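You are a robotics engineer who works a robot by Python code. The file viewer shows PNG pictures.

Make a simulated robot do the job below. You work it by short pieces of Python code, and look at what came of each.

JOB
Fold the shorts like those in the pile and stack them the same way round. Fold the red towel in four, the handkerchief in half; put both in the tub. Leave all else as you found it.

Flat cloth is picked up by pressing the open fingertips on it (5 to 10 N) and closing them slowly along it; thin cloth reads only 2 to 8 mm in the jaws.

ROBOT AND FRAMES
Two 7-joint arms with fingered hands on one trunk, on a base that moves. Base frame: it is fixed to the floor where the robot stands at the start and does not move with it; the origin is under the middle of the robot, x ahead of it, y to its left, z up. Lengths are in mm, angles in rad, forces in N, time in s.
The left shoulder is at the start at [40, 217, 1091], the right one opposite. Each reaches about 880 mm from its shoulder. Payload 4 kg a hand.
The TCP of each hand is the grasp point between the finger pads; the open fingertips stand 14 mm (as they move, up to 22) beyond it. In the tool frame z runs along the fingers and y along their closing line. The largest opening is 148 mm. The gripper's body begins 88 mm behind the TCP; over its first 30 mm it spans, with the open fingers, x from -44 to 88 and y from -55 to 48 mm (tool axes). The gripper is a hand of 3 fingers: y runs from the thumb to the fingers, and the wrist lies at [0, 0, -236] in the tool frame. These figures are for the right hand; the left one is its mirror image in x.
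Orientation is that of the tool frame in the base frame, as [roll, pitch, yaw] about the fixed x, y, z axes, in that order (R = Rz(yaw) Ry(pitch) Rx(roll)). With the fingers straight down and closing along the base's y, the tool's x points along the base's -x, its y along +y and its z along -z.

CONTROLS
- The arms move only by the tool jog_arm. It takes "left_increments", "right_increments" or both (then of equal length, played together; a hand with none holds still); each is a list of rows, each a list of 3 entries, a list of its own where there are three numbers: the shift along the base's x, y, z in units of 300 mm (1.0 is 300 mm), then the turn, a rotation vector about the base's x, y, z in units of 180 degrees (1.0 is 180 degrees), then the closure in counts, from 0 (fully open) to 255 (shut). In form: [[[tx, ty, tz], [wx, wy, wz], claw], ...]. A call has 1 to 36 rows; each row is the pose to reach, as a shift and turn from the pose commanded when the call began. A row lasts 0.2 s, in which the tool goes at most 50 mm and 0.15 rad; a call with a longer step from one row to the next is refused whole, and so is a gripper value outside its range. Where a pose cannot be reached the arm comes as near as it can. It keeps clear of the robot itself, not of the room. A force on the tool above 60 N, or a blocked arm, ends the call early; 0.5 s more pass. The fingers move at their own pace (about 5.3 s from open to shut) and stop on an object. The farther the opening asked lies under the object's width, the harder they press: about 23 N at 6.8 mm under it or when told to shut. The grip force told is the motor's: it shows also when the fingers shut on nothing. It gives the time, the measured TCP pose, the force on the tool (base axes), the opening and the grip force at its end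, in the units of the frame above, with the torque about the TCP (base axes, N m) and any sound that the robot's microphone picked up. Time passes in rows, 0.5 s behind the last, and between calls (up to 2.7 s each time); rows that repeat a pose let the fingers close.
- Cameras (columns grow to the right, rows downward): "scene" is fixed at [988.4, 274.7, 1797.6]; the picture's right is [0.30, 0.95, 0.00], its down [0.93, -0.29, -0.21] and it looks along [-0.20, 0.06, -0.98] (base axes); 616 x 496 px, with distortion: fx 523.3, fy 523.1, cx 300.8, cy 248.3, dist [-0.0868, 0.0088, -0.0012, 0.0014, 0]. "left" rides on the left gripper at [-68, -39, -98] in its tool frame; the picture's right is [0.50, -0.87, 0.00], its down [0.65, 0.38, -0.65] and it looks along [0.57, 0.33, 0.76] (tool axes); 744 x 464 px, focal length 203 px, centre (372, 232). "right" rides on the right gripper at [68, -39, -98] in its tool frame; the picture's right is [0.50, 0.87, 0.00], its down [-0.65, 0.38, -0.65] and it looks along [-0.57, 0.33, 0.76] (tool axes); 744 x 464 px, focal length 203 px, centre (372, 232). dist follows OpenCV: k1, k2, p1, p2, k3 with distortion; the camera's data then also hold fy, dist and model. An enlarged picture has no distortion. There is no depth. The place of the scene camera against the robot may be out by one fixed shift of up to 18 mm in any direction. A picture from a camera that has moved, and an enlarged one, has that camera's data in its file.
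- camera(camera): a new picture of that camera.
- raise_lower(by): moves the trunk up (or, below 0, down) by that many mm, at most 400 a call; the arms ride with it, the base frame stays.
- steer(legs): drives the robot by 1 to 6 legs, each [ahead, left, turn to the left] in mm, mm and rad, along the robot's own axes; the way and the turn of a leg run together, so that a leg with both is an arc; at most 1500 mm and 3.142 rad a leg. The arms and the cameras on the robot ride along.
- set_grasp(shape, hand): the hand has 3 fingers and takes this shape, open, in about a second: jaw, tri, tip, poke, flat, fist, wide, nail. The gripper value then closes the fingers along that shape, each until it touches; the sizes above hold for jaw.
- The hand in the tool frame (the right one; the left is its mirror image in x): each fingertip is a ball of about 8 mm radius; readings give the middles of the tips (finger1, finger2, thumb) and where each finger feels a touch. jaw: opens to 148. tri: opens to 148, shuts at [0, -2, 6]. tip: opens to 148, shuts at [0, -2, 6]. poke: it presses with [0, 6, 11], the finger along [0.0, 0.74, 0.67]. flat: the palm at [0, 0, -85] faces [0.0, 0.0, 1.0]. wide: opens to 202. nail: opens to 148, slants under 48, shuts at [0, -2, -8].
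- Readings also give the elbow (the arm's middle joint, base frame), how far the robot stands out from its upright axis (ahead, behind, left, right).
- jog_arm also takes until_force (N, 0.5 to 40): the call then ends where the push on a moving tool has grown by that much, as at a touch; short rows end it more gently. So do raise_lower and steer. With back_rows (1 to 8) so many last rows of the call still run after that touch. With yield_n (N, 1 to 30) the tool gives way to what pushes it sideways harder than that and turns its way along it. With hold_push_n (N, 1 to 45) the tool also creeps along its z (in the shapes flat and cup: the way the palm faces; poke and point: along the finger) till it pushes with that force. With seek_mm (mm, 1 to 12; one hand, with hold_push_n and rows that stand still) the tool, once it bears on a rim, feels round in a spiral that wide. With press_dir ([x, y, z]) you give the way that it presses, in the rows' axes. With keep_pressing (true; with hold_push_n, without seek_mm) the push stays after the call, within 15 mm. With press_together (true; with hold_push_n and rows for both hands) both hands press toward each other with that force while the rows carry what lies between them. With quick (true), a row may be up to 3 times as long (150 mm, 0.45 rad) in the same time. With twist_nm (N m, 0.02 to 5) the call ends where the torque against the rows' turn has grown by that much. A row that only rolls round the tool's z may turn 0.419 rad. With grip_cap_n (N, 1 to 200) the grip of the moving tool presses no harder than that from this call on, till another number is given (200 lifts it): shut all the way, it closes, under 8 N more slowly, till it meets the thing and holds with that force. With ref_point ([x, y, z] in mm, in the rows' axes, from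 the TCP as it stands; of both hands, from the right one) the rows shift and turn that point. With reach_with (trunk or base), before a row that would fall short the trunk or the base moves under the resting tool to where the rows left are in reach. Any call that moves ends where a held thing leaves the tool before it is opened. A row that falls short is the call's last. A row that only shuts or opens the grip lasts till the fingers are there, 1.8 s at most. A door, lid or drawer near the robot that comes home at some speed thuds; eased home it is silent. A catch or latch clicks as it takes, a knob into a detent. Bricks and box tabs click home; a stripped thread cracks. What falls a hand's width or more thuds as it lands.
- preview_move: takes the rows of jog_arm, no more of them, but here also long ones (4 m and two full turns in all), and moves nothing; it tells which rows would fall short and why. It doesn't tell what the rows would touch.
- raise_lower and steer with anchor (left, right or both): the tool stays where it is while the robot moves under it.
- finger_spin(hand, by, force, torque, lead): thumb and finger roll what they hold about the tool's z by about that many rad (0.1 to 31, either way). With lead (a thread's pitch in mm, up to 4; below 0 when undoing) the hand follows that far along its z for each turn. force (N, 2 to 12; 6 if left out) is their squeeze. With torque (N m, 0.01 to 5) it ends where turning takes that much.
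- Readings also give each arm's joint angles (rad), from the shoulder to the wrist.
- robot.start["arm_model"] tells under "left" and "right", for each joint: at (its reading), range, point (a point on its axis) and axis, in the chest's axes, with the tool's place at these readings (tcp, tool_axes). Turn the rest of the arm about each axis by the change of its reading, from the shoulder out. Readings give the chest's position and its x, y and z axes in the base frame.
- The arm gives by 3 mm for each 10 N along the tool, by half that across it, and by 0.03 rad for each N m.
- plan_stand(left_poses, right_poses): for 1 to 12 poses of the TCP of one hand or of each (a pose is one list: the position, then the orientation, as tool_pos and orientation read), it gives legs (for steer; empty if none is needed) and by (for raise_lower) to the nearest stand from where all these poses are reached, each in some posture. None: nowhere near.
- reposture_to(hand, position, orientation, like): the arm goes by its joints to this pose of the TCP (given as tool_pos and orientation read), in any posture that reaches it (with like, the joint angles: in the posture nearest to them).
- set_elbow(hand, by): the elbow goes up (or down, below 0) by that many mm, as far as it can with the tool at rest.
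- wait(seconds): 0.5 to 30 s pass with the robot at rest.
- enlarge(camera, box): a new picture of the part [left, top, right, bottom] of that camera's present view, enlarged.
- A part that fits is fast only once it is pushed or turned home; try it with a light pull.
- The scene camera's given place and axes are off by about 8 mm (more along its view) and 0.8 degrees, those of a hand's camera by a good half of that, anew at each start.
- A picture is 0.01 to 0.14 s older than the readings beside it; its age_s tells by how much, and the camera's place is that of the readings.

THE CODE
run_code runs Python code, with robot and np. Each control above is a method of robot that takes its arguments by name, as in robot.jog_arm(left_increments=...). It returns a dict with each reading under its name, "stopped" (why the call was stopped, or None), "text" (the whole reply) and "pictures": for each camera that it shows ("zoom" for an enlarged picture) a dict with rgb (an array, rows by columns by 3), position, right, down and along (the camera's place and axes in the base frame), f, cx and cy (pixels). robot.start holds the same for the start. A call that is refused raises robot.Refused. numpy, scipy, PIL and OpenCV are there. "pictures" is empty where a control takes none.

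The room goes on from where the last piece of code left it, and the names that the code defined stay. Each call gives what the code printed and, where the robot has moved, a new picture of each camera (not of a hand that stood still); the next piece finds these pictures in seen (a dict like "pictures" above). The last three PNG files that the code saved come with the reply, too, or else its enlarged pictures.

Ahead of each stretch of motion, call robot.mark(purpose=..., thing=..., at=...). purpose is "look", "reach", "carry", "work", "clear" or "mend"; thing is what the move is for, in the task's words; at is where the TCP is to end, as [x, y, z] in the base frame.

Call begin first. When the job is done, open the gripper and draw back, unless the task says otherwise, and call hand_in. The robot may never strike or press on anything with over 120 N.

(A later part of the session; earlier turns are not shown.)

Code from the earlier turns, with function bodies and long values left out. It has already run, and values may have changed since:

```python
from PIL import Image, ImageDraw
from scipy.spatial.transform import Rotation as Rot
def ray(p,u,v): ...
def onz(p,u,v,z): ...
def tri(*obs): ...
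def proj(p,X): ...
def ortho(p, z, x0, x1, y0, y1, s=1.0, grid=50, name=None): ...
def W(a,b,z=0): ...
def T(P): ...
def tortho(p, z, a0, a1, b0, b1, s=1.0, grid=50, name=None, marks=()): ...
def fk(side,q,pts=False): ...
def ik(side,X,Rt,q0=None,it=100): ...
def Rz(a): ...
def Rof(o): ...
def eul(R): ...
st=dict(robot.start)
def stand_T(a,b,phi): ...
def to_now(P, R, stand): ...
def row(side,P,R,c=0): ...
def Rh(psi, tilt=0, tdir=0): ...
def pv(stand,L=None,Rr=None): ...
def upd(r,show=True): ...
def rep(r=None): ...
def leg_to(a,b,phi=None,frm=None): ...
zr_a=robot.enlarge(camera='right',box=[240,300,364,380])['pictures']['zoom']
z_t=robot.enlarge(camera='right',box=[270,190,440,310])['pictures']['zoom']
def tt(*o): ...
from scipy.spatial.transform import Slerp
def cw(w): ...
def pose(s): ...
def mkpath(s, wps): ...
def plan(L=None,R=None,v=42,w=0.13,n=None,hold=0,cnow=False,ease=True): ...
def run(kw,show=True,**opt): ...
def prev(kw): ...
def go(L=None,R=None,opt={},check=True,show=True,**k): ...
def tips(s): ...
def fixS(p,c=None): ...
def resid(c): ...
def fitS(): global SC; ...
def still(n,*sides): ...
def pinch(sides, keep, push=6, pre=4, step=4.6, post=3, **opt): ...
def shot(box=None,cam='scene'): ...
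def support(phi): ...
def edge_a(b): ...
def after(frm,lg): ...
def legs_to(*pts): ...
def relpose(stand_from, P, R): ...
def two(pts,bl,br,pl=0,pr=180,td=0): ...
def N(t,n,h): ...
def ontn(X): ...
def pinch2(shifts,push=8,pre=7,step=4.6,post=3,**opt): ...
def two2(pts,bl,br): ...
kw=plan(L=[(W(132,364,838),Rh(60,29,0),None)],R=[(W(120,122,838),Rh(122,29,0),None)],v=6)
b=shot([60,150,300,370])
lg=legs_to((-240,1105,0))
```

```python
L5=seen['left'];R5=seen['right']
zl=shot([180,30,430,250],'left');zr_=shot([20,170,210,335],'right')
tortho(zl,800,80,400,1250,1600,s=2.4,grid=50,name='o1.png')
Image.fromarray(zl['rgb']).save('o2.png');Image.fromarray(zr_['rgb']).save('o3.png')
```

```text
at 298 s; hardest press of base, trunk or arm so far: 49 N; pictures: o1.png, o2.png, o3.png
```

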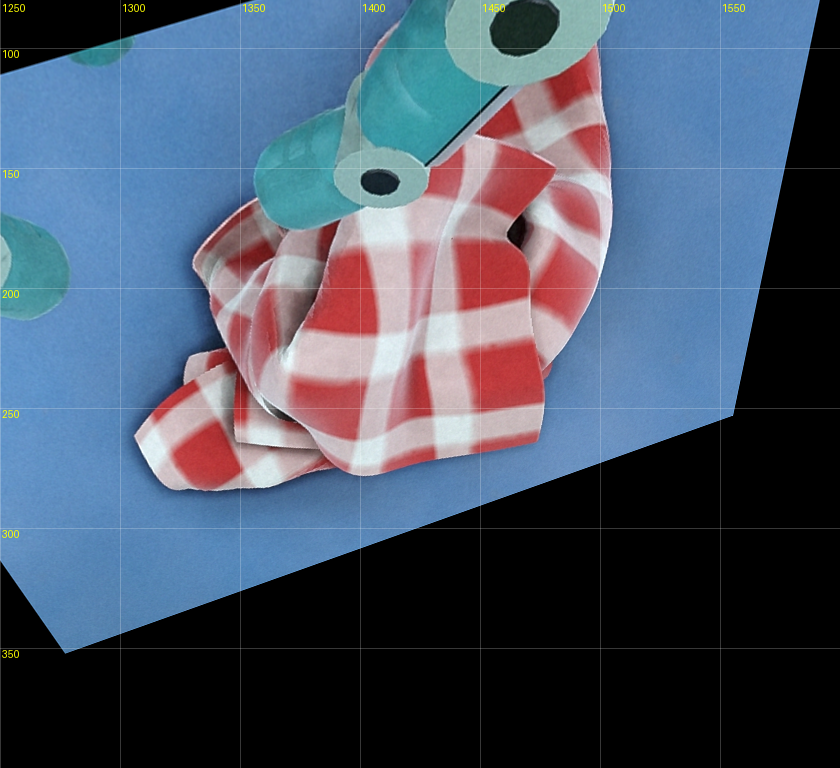

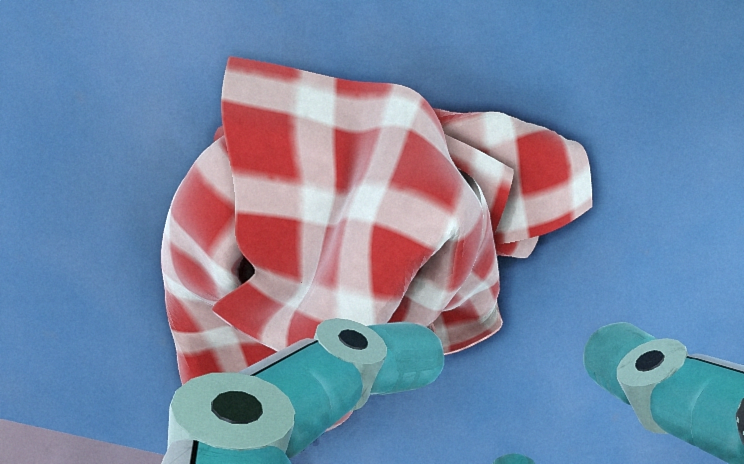

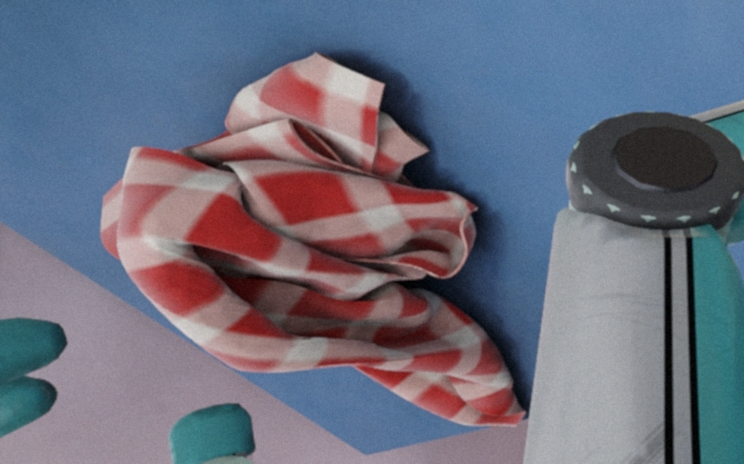

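```python
print('K2',tt((zl,592,207),(zr_,385,82)),tt((zl,592,207),(z_t,140,73)))
print('K2b',tt((zl,586,148),(zr_,318,53)))
print('K3',tt((zl,528,257),(zr_,428,150)))
print('K4',tt((zr_,520,418),(z_t,620,295)),tt((zr_a,654,294),(z_t,622,287)))
print('K1',tt((zl,213,311),(z_t,365,362)))
def chest():
    return np.array(st['chest position']),np.array(st['chest axes']).T
def elbow_for(s,P,R,steps=10):
    C,A=chest();q=np.array(st[s+'_joint angles']);P0,R0_=pose(s);sl=Slerp([0,1],Rot.from_matrix([R0_,R]))
    for u in np.linspace(0,1,steps+1)[1:]:
        q,e=ik(s,A.T@(P0+(P-P0)*u-C),A.T@sl(u).as_matrix(),q)
    return np.round(T(C+A@fk(s,q,True)[2][3])),np.round(q,2),round(e,1)
print(st['chest axes'],T(st['left_elbow']),elbow_for('left',*pose('left')))
print(elbow_for('left',W(55,1485,800),Rh(0)))
print('wall',T(onz(L5,*[20,40],0)))
```

```text
K2 (array([ 261.2, 1304.8,  797.3]), array([0., 0.])) (array([ 261. , 1305.3,  799. ]), array([0.2, 0.2]))
K2b (array([ 282.8, 1318.6,  800.4]), array([0.2, 0.2]))
K3 (array([ 226.3, 1326.9,  791.5]), array([1.2, 1.2]))
K4 (array([  21.6, 1495. ,  782.3]), array([4., 4.])) (array([  24.1, 1484. ,  790.4]), array([2., 2.]))
K1 (array([ 173.6, 1455. ,  854. ]), array([1.1, 1.1]))
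[[0.9852, -0.1715, -0.0042], [0.1715, 0.9852, -0.0023], [0.0045, 0.0015, 1.0]] [  50.91  1593.024 1151.   ] (array([  52., 1594., 1149.]), array([ 1.84,  0.88, -1.64,  2.14, -2.12,  1.87, -0.04]), np.float64(0.1))
(array([-126., 1692., 1083.]), array([ 1.73,  1.46, -1.95,  2.41, -2.24,  1.7 , -1.13]), np.float64(0.0))
wall [  70.815 2552.83     0.   ]
at 298 s; hardest press of base, trunk or arm so far: 49 N; pictures: none, as the robot has not moved
```

```python
r=go(L=[(W(245,1315,890),Rh(120),cw(48)),(W(263,1312,840),Rh(172),cw(48)),(W(264,1312,808),Rh(180),cw(48))],v=25,w=0.14,show=False)
robot.mark(purpose='work',thing='red towel',at=list(W(264,1330,795)))
r=pinch(['left'],0.8,push=6,pre=8)
robot.mark(purpose='carry',thing='red towel',at=list(W(250,800,1400)))
r=go(L=[(W(262,1325,900),None,None)],v=18,check=False)
```

```text
preview 19 rows: every row is in reach
t 306.3 stopped None | base a,b,phi [-238.2 1114.    -0.4] chest z 1083.4
  left T [ 264.3 1328.4  794.5] F [0.2, -1.9, 6.8] w 19.0 g 23.5 q [ 1.33  0.73 -1.38  1.77 -2.4   1.99  1.93]
  right T [190.7 975.5 929.8] F [0.2, -0.2, 0.3] w 48.6 g 0.0 q [ 2.02  0.62 -1.85  2.17 -1.93  1.61  0.33]
  > left_mean force: [-0.07, -2.06, 6.7]
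  > right_mean force: [0.12, -0.07, 0.51]
  > left joints allow a turn about the tool's z of: [5.236, -1.396]
  > hardest press of base, trunk or arm so far: 49 N
  > stops so far: 2
t 308.6 stopped None | base a,b,phi [-238.2 1114.    -0.4] chest z 1083.4
  left T [ 261.6 1326.3  897.5] F [-0.3, 1.1, -0.9] w 17.4 g 22.9 q [ 1.56  0.73 -1.38  1.78 -2.31  2.18  1.86]
  right T [191.  976.  929.8] F [0.2, -0.2, 0.5] w 48.6 g 0.0 q [ 2.02  0.62 -1.85  2.17 -1.93  1.61  0.33]
  > left joints allow a turn about the tool's z of: [5.061, -1.571]
  > hardest press of base, trunk or arm so far: 49 N
  > stops so far: 2
at 309 s; hardest press of base, trunk or arm so far: 49 N; pictures: scene, left
```

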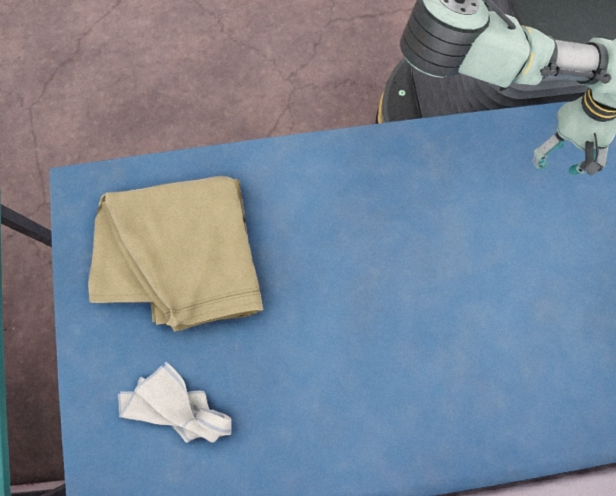

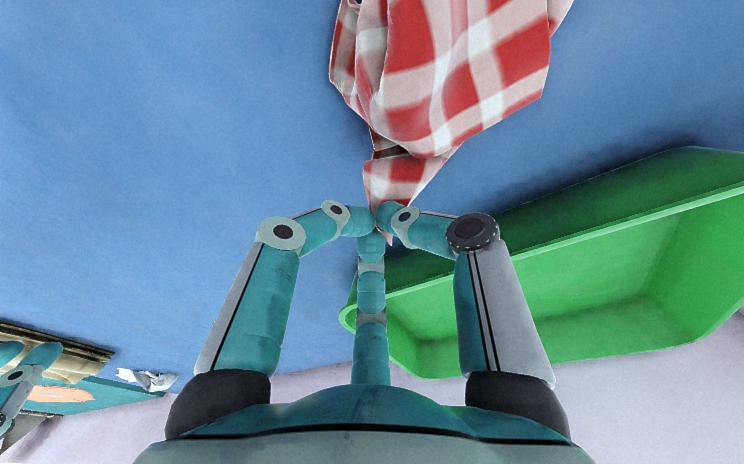

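```python
kw=plan(L=[(W(245,1315,1100),Rh(130,15,0),None),(W(230,1280,1310),Rh(80,35,0),None)],v=32)
if prev(kw):
    r=run(kw)
    r=upd(robot.raise_lower(by=200))
```

```text
preview 16 rows: every row is in reach
t 313.0 stopped None | base a,b,phi [-238.2 1114.    -0.4] chest z 1083.4
  left T [ 230.1 1280.6 1309.7] F [-0.9, -0.9, -1.8] w 17.2 g 22.9 q [ 2.54  0.55 -1.56  1.53 -2.06  2.21  0.05]
  right T [191.  975.8 929.8] F [0.3, -0.3, 0.5] w 48.6 g 0.1 q [ 2.02  0.62 -1.85  2.17 -1.93  1.61  0.33]
  > left joints allow a turn about the tool's z of: [3.142, -3.316]
  > hardest press of base, trunk or arm so far: 49 N
  > stops so far: 2
t 316.2 stopped None | base a,b,phi [-238.2 1114.    -0.4] chest z 1283.0
  left T [ 231.  1280.7 1508.6] F [-1.0, -1.2, -1.8] w 17.2 g 22.6 q [ 2.53  0.55 -1.55  1.53 -2.07  2.23  0.05]
  right T [ 191.9  976.  1128.9] F [0.1, -0.2, 0.8] w 48.6 g 0.1 q [ 2.02  0.62 -1.85  2.17 -1.93  1.61  0.33]
  > hardest press of base, trunk or arm so far: 49 N
  > stops so far: 2
at 316 s; hardest press of base, trunk or arm so far: 49 N; pictures: scene, right, left
```

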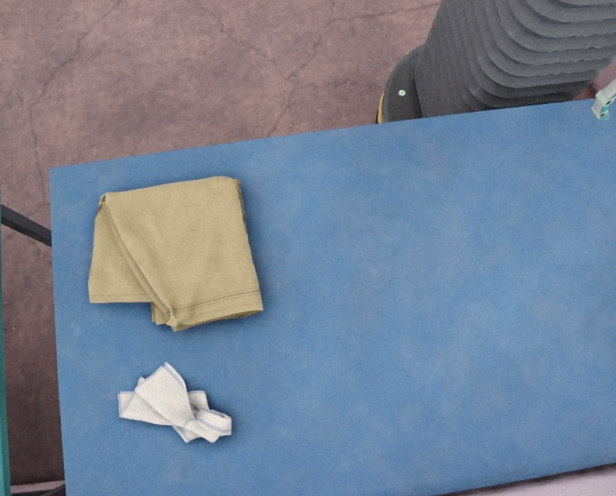

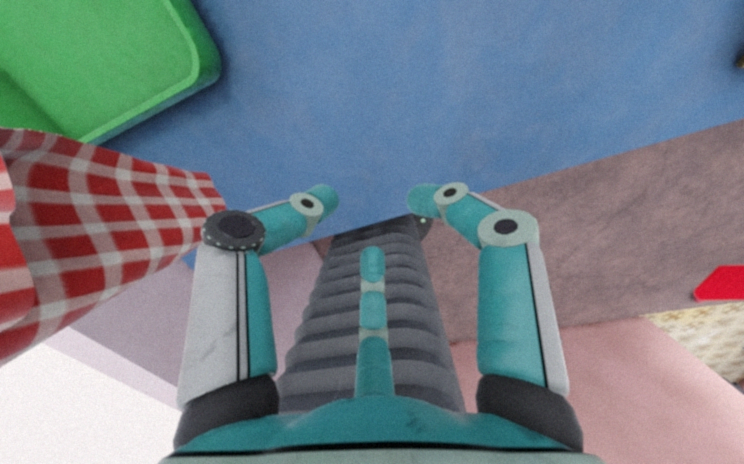

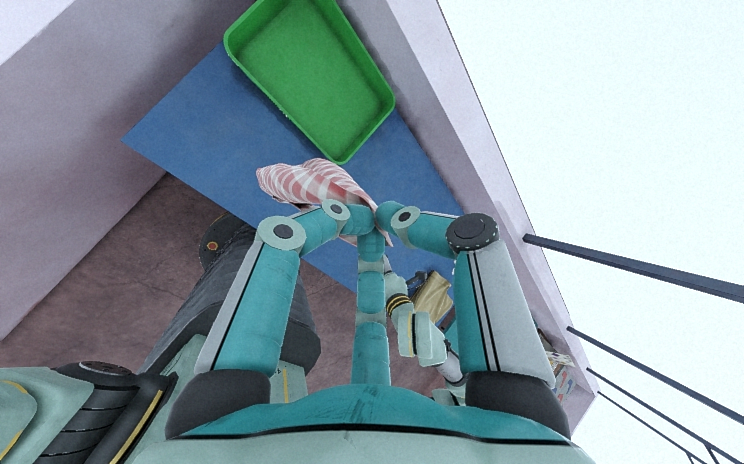

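```python
lg=legs_to((-238,690,0))
r=upd(robot.steer(legs=lg))
zs_=shot([380,0,616,260])
```

```text
leg [   1.57 -424.01    0.01] clearance [60. 60. 59. 59. 58. 58. 57. 57. 56. 56.]
t 322.0 stopped None | base a,b,phi [-234.1  696.4    0.4] chest z 1283.0
  left T [ 229.7  872.5 1509.2] F [-1.2, -1.3, -2.1] w 17.2 g 23.4 q [ 2.54  0.55 -1.55  1.52 -2.07  2.23  0.04]
  right T [ 193.9  566.3 1130.4] F [-0.2, -0.1, 0.7] w 48.6 g 0.1 q [ 2.02  0.62 -1.85  2.17 -1.93  1.61  0.33]
  > hardest press of base, trunk or arm so far: 49 N
  > stops so far: 2
at 322 s; hardest press of base, trunk or arm so far: 49 N; pictures: scene, right, left, 339_zoom.png
```

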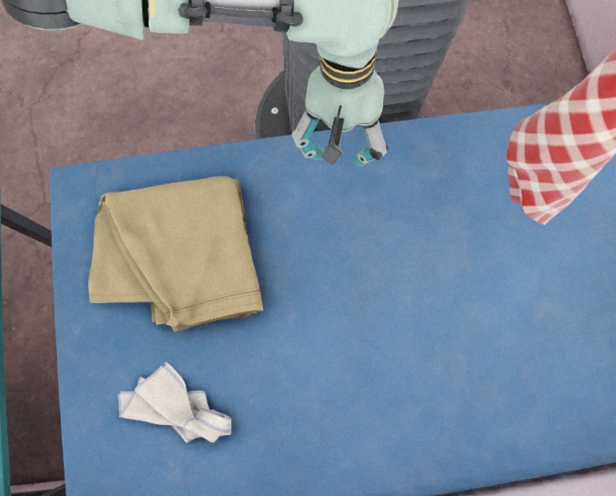

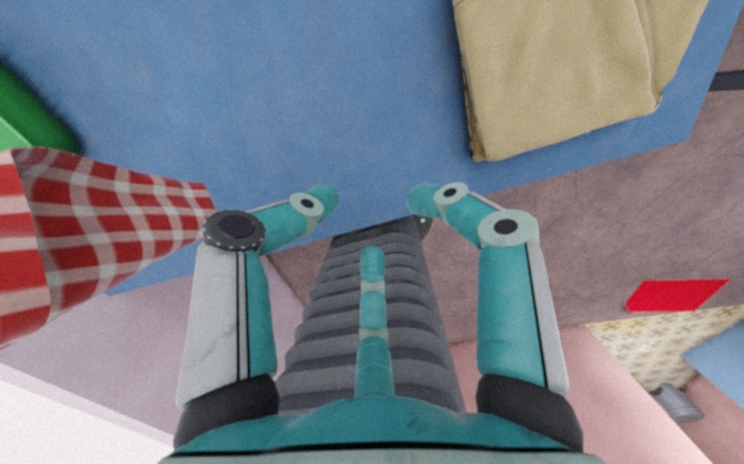

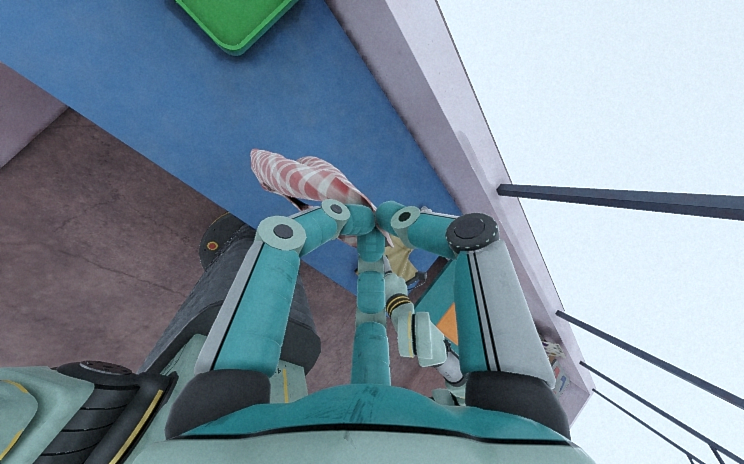

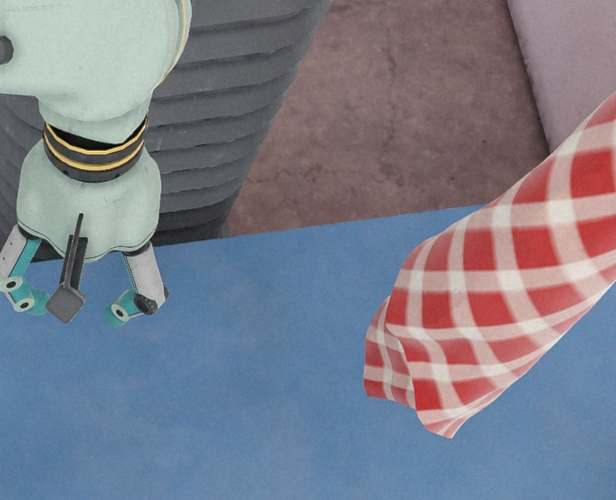

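```python
R6=seen['right'];S6=fixS(seen['scene']);L6=seen['left']
zs_=shot([490,110,616,240]);zr_=shot([0,130,240,360],'right');zl=shot([230,130,410,260],'left')
print(tt((S6,543,223),(R6,12,150)),tt((S6,511,197),(R6,204,184)))
```

```text
(array([ 328. ,  843.9, 1073.5]), array([2.9, 2.9])) (array([243.9, 883.7, 900.1]), array([2.1, 2.1]))
at 325 s; hardest press of base, trunk or arm so far: 49 N; pictures: 341_zoom.png, 342_zoom.png, 343_zoom.png
```

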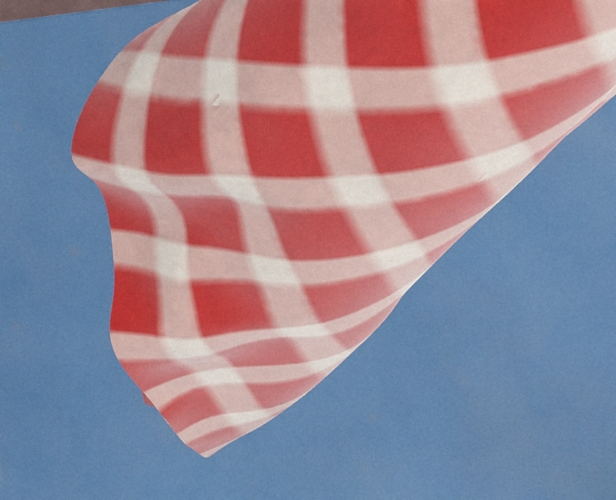

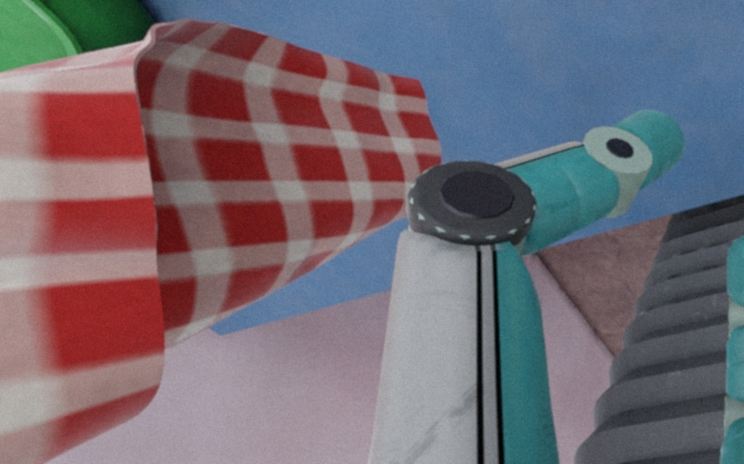

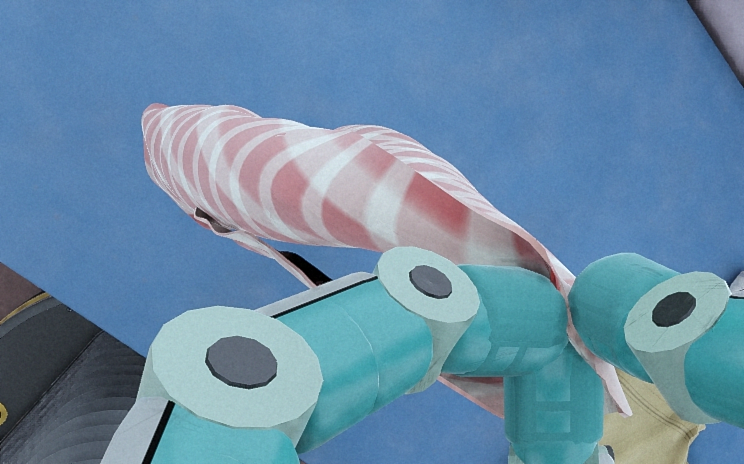

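```python
robot.mark(purpose='work',thing='red towel',at=list(W(240,1130,930)))
L=[(W(240,760,1470),Rh(75,25,0),None),(W(245,675,1425),Rh(70,20,0),None)]
R=[(W(200,500,1080),Rh(105,5,0),None),(W(205,440,1030),Rh(80),None)]
kw=plan(L=L,R=R,v=20)
if prev(kw):
    r=run(kw,show=False)
    L=[(W(245,720,1375),Rh(65,18,0),None),(W(245,870,1215),Rh(45,10,0),None),(W(245,1010,1070),Rh(25),None),(W(245,1140,945),Rh(5),None)]
    R=[(W(205,440,1020),Rh(70),None),(W(205,470,1000),Rh(55),None),(W(200,540,980),Rh(40),None),(W(190,620,960),Rh(30),None)]
    kw=plan(L=L,R=R,v=25)
    if prev(kw): r=run(kw)
zs_=shot([340,110,616,333]);tortho(zs_,790,50,450,600,1150,s=2,grid=50,name='o1.png')
```

```text
preview 13 rows: every row is in reach
preview 29 rows: every row is in reach
t 336.6 stopped None | base a,b,phi [-234.1  696.1    0.4] chest z 1281.7
  left T [ 245.1 1140.7  945.9] F [-0.2, 0.6, -0.5] w 16.9 g 23.0 q [ 1.58  1.1  -1.91  1.57 -2.    1.47 -1.45]
  right T [189.4 620.2 960. ] F [0.0, -0.8, 0.6] w 48.6 g 0.0 q [ 1.51  0.45 -1.78  1.97 -2.22  1.66  2.09]
  > left joints allow a turn about the tool's z of: [1.571, -4.887]
  > right joints allow a turn about the tool's z of: [1.396, -5.236]
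  > hardest press of base, trunk or arm so far: 49 N
  > stops so far: 2
at 337 s; hardest press of base, trunk or arm so far: 49 N; pictures: scene, right, left, o1.png
```

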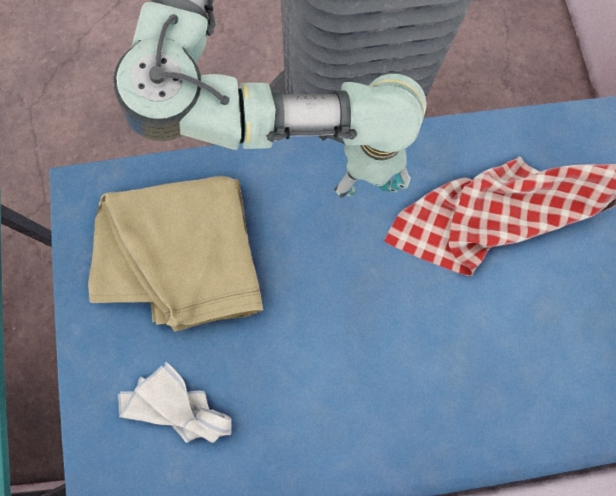

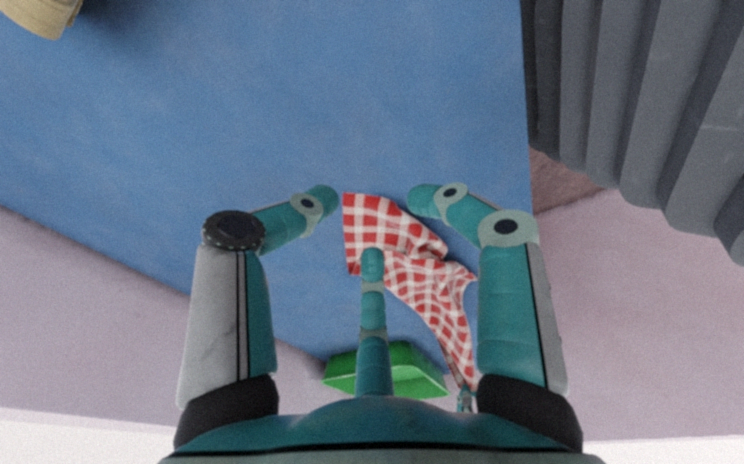

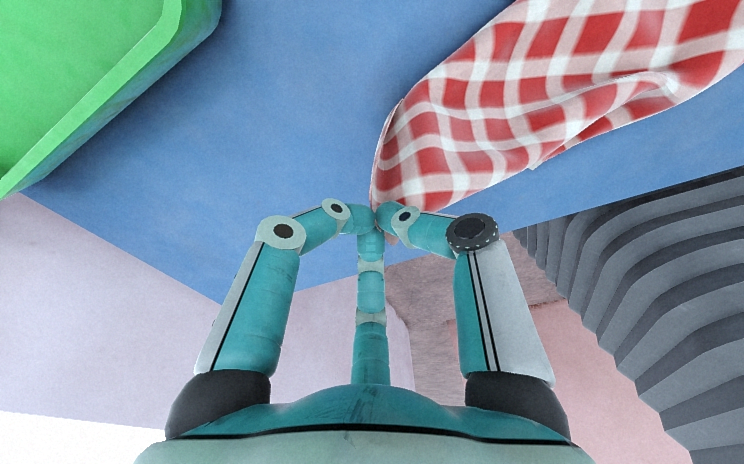

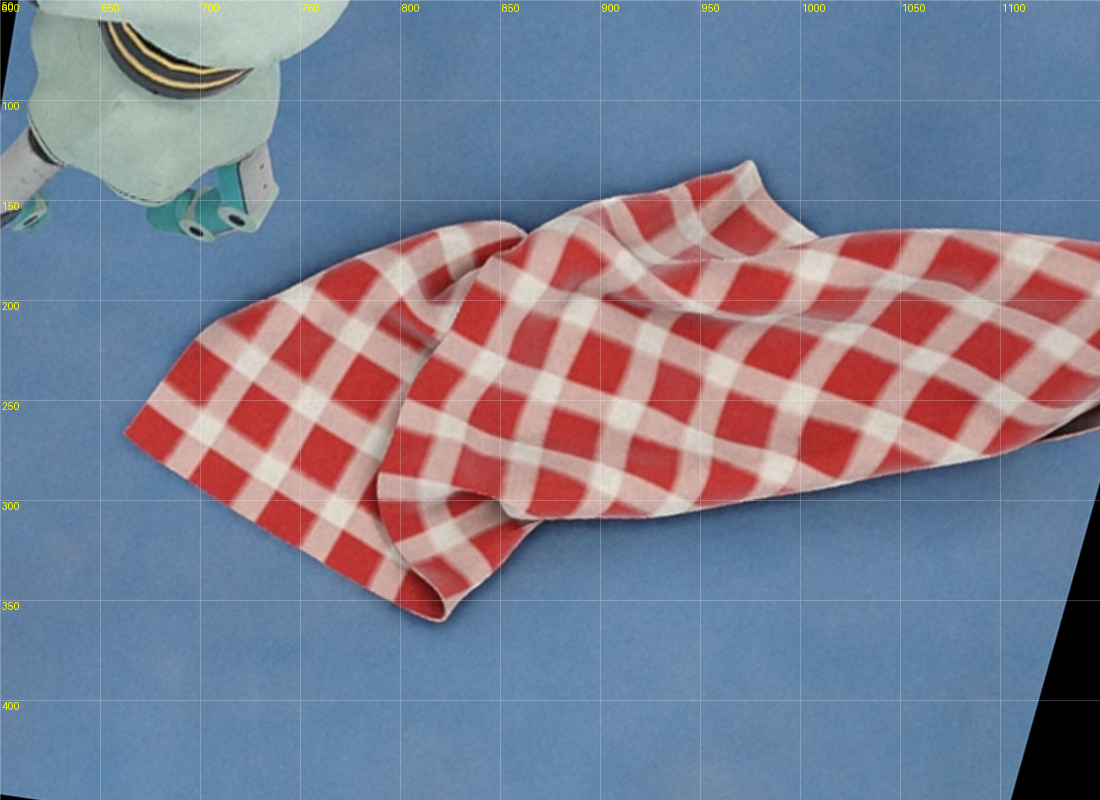

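```python
rep()
p=shot(None) if False else None
```

```text
t 336.6 stopped None | base a,b,phi [-234.1  696.1    0.4] chest z 1281.7
  left T [ 245.1 1140.7  945.9] F [-0.2, 0.6, -0.5] w 16.9 g 23.0 q [ 1.58  1.1  -1.91  1.57 -2.    1.47 -1.45]
  right T [189.4 620.2 960. ] F [0.0, -0.8, 0.6] w 48.6 g 0.0 q [ 1.51  0.45 -1.78  1.97 -2.22  1.66  2.09]
at 337 s; hardest press of base, trunk or arm so far: 49 N; pictures: none, as the robot has not moved
```

```python
p=shot()
Image.fromarray(p['rgb']).resize((1232,992),Image.LANCZOS).save('s.png')
pz=shot([330,30,616,330]); 
tortho(pz,790,0,600,550,1250,s=1.5,name='o.png')
pl=shot(None,'left');pr=shot(None,'right')
Image.fromarray(np.vstack([pl['rgb'],pr['rgb']])).resize((1116,1392),Image.LANCZOS).save('h.png')
```

```text
at 337 s; hardest press of base, trunk or arm so far: 49 N; pictures: s.png, o.png, h.png
```

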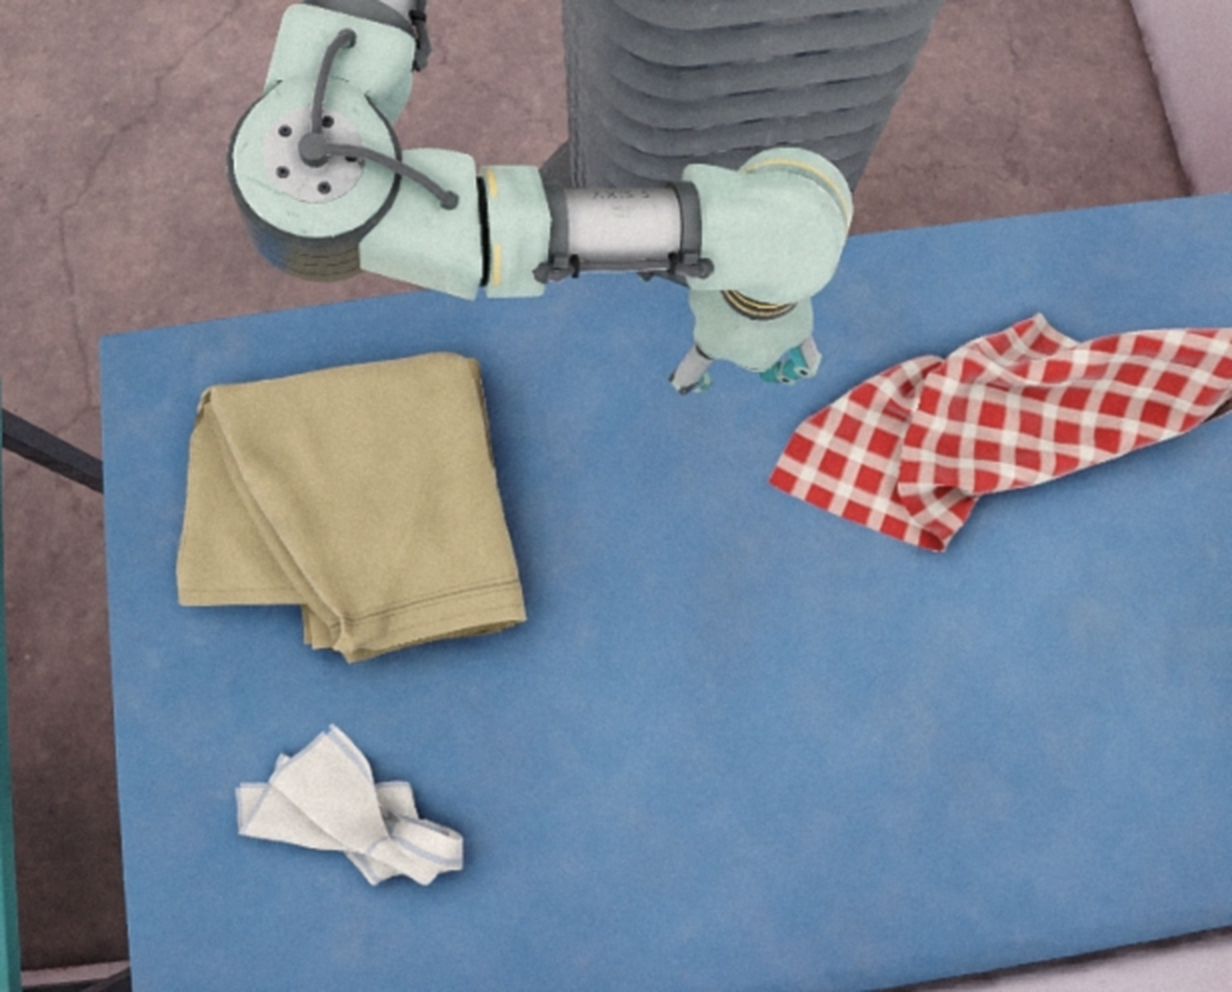

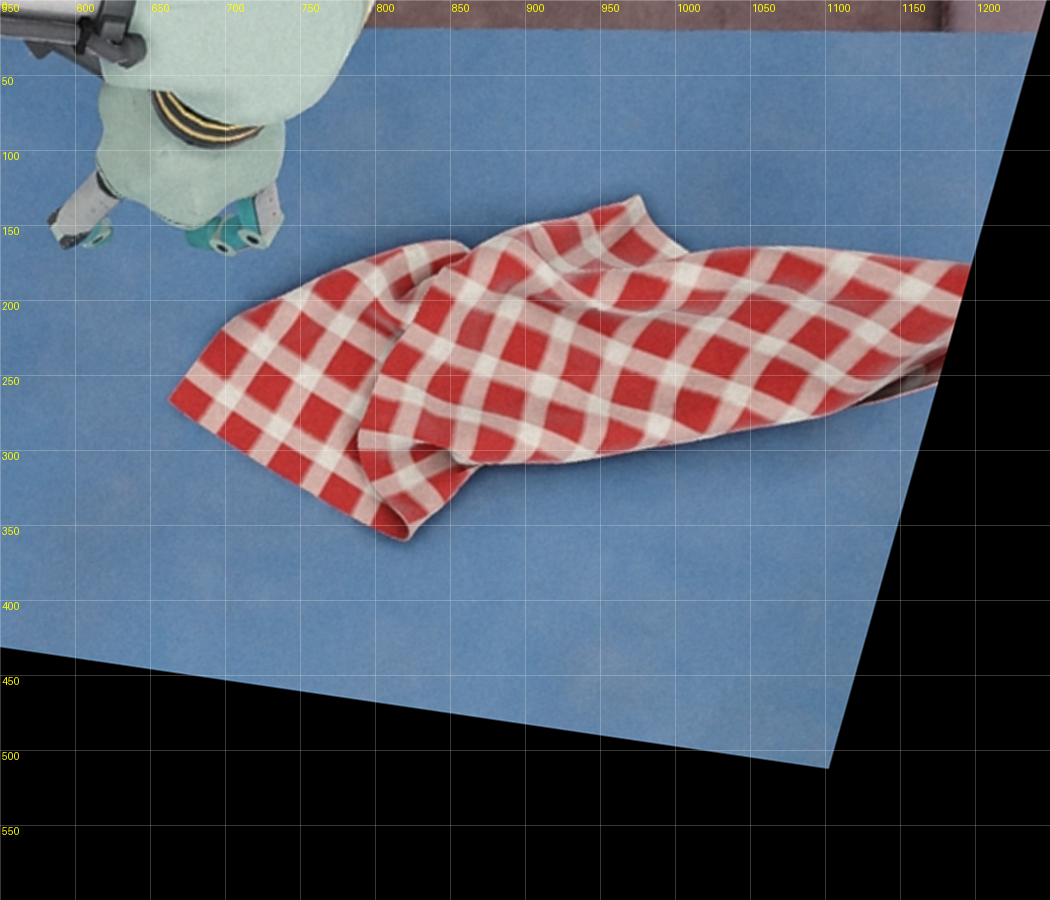

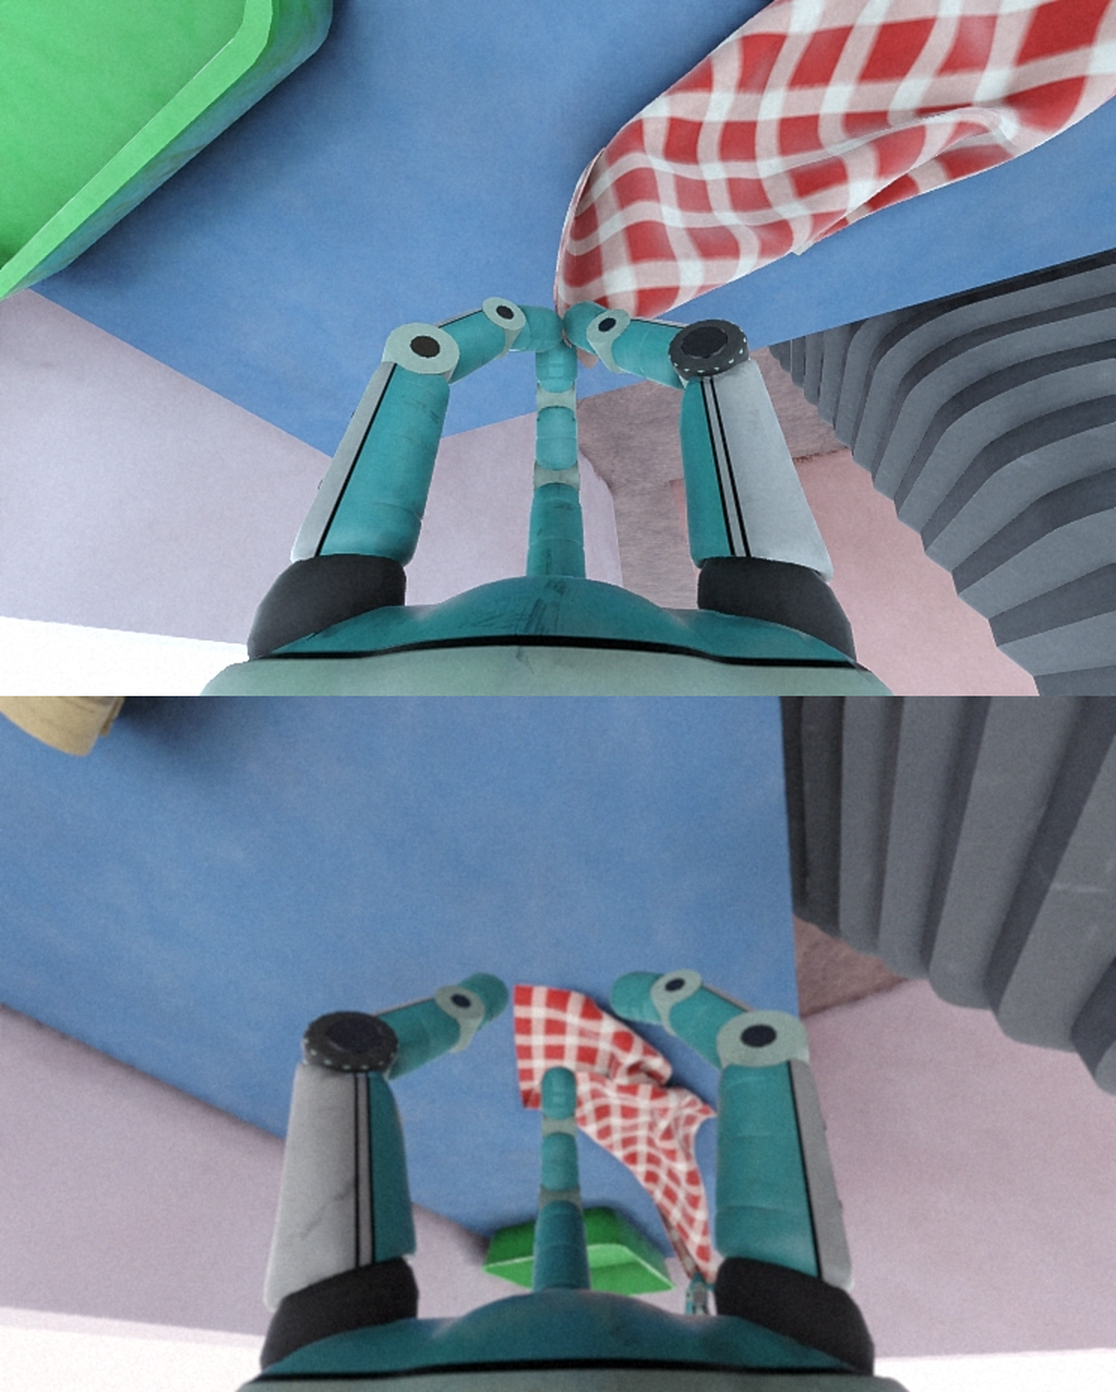

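```python
z1=shot([460,130,580,230]);z2=shot([470,100,650,220],'left');z3=shot([400,230,520,330],'right')
for n,z in (('a.png',z1),('b.png',z2),('c.png',z3)): Image.fromarray(z['rgb']).save(n);print(z['rgb'].shape)
print(tt((p,519.5,157),(pl,533,168)),tt((p,519.5,157),(pr,477,278)))
```

```text
(500, 616, 3)
(464, 744, 3)
(464, 744, 3)
(array([135.8, 969.4, 800.3]), array([0.3, 0.3])) (array([134. , 973.1, 792.4]), array([1.1, 1.1]))
at 337 s; hardest press of base, trunk or arm so far: 49 N; pictures: a.png, b.png, c.png
```

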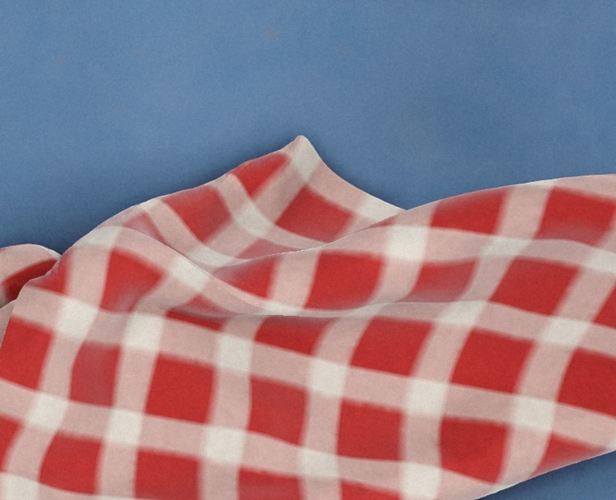

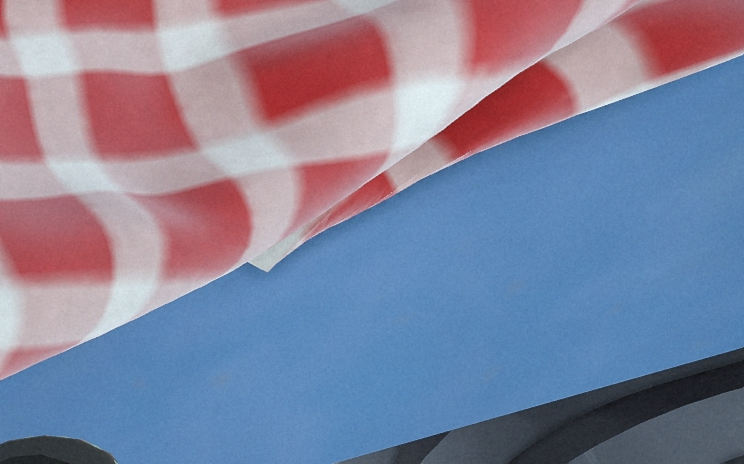

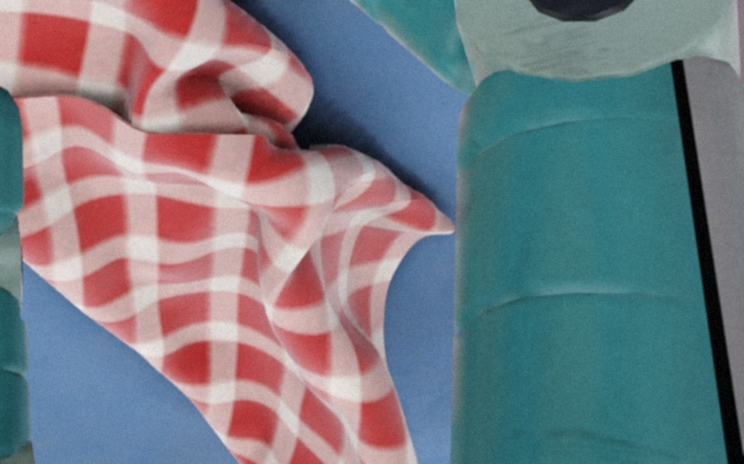

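```python
print([ (np.round(j['range'],2)) for j in robot.start['arm_model']['right']['joints']] if 'joints' in robot.start['arm_model']['right'] else robot.start['arm_model']['right'])
print(T(p['position']))
print([k for k in st.keys()])
print(robot.start['text'][:3000])
```

```text
{'at': [1.77954, 0.60144, -1.35123, 1.94133, -2.11569, 2.28725, 2.13209], 'range': [[-1.15192, 2.96706], [-0.40143, 2.56563], [-2.56563, 2.56563], [0.03491, 2.51327], [-2.86234, 2.86234], [-2.86234, 2.86234], [-3.00197, 3.00197]], 'point': [[35.2, -146.8, 0.9], [35.2, -217.0, 0.9], [123.6, -279.0, 20.0], [344.4, -399.5, 74.4], [387.3, -321.7, 104.6], [419.2, -141.3, 150.8], [419.6, -141.3, 95.8]], 'axis': [[0.0, -1.0, -0.0004], [0.2115, 0.0004, -0.9774], [0.8059, -0.5659, 0.1742], [-0.3268, -0.1799, 0.9278], [0.1684, 0.9549, 0.2445], [-0.4577, 0.7332, -0.5029], [0.0075, 0.001, -1.0]], 'slides': [False, False, False, False, False, False, False], 'tcp': [420.9, -141.1, -84.9], 'tool_axes': [[-1.0, -0.0008, -0.0075], [-0.0008, 1.0, 0.001], [0.0075, 0.001, -1.0]]}
[ 466.745  465.716 1797.686]
['stopped', 'text', 't', 'left_tool_pos', 'left_orientation', 'left_force', 'left_wrist_torque', 'left_grip_width', 'left_grasp_force', 'left_shape', 'left_fingertips', 'left_joint angles', 'left_elbow', 'right_tool_pos', 'right_orientation', 'right_force', 'right_wrist_torque', 'right_grip_width', 'right_grasp_force', 'right_shape', 'right_fingertips', 'right_joint angles', 'right_elbow', 'trunk travel left (down, up)', 'robot x, y, heading', 'stands out', 'chest position', 'chest axes', 'pictures', 'arm_model', 'stops so far', 'stopped in leg 1', "left joints allow a turn about the tool's z of", "right joints allow a turn about the tool's z of", 'left_mean force', 'right_mean force', 'the trunk leant on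 something, up to 95 N', 'hardest press of base, trunk or arm so far', 'the trunk leant on something, up to 24 N']
t: 0.0
left_tool_pos: [399.6, 213.4, 919.2]
left_orientation: [-3.14, 0.002, -3.14]
left_force: [0.0, 0.0, 0.0]
left_wrist_torque: [0.0, 0.0, 0.0]
left_grip_width: 147.9
left_grasp_force: 0.0
left_shape: jaw
left_fingertips: [[-70.9, 40.8, 5.3], [71.0, 40.6, 5.9], [0.0, -82.6, 5.7]]
left_joint angles: [1.682, 0.859, -1.473, 2.175, -2.108, 2.065, -0.939]
left_elbow: [299.0, 474.0, 1123.0]
right_tool_pos: [429.7, -140.3, 1000.7]
right_orientation: [-3.142, -0.002, -3.142]
right_force: [0.0, 0.0, 0.0]
right_wrist_torque: [0.0, 0.0, 0.0]
right_grip_width: 147.9
right_grasp_force: 0.1
right_shape: jaw
right_fingertips: [[71.5, 41.0, 5.6], [-70.7, 40.2, 6.2], [-0.1, -82.5, 6.5]]
right_joint angles: [1.78, 0.602, -1.351, 1.941, -2.115, 2.286, 2.133]
right_elbow: [350.0, -399.0, 1163.0]
trunk travel left (down, up): [-261.0, 245.0]
robot x, y, heading: [-0.2, 3.0, -0.0]
stands out: [510.0, 280.0, 540.0, 470.0]
chest position: [4.8, 0.4, 1089.9]
chest axes: [[1.0, 0.0, -0.0044], [0.0, 1.0, -0.0004], [0.0044, 0.0004, 1.0]]
at 337 s; hardest press of base, trunk or arm so far: 49 N; pictures: none, as the robot has not moved
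```

```python
S=stand_T(-232,850,0)
print(st['trunk travel left (down, up)'])
for nm,(a,z,t) in dict(h1=(200,1340,45),h2=(250,1340,60),h3=(200,1340,30),h4=(300,1340,45),l1=(150,1280,35),l2=(300,1180,40),l3=(470,1050,45),l4=(300,900,15),l5=(130,800,0)).items():
    L=[(W(245,1141,946),Rh(5)),(W(a,1000,z),Rh(45,t))];R=[(W(150,965,800),Rh(74)),(W(a,700,z),Rh(135,t))]
    print(nm,a,z,t,pv(S,L,R))
```

```text
[-453.0, 52.0]
h1 200 1340 45 every row is in reach
h2 250 1340 60 every row is in reach
h3 200 1340 30 every row is in reach
h4 300 1340 45 every row is in reach
l1 150 1280 35 every row is in reach
l2 300 1180 40 every row is in reach
l3 470 1050 45 every row is in reach
l4 300 900 15 every row is in reach
l5 130 800 0 every row is in reach
at 337 s; hardest press of base, trunk or arm so far: 49 N; pictures: scene
```

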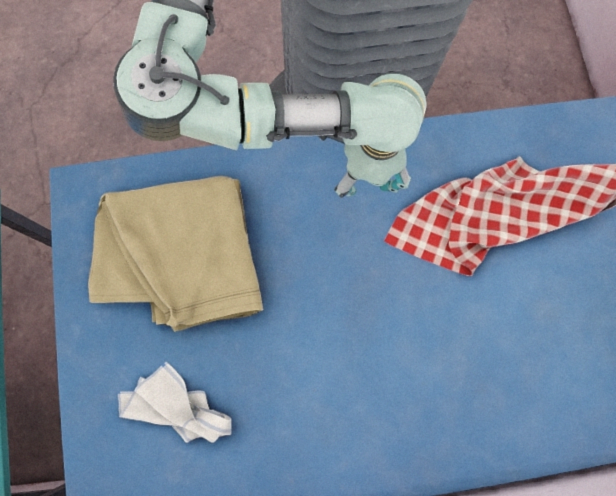

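```python
robot.mark(purpose='reach',thing='red towel, second corner',at=[float(x) for x in W(150,966,797)])
lg=legs_to((-232,850,0))
upd(robot.steer(legs=lg,anchor='left'))
go(R=[(W(135,900,915),Rh(60),None),(W(143,966,858),Rh(74),cw(50))])
pr=shot(None,'right');p=shot()
Image.fromarray(pr['rgb']).resize((1488,928),Image.LANCZOS).save('h.png')
print([np.round(T(t)) for t in tips('right')])
```

```text
leg [  2.72 153.89  -0.01] clearance [51. 51. 51. 51. 51. 51. 52. 52. 52. 52.]
t 340.5 stopped None | base a,b,phi [-238.6  851.4   -0.1] chest z 1281.7
  left T [ 244.6 1144.   946.2] F [-0.2, 0.4, -0.6] w 16.9 g 22.6 q [ 1.54  0.9  -1.86  1.81 -2.11  1.52 -1.  ]
  right T [190.7 774.7 960. ] F [-0.2, -0.4, 0.6] w 48.6 g 0.0 q [ 1.51  0.45 -1.78  1.97 -2.22  1.66  2.09]
  > hardest press of base, trunk or arm so far: 49 N
  > stops so far: 2
preview 8 rows: every row is in reach
t 342.6 stopped None | base a,b,phi [-238.5  851.3   -0.1] chest z 1281.7
  left T [ 244.9 1144.2  946.2] F [0.8, 0.2, -0.6] w 16.9 g 22.8 q [ 1.55  0.89 -1.86  1.81 -2.11  1.52 -0.99]
  right T [142.7 966.1 857.7] F [-0.3, -0.8, 0.8] w 48.6 g 0.0 q [ 1.34 -0.1  -1.92  1.57 -2.24  1.49  1.59]
  > right joints allow a turn about the tool's z of: [1.745, -4.712]
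  > hardest press of base, trunk or arm so far: 49 N
  > stops so far: 2
[array([120., 944., 851.]), array([135., 997., 852.]), array([173., 957., 852.])]
at 343 s; hardest press of base, trunk or arm so far: 49 N; pictures: scene, right, left, h.png
```

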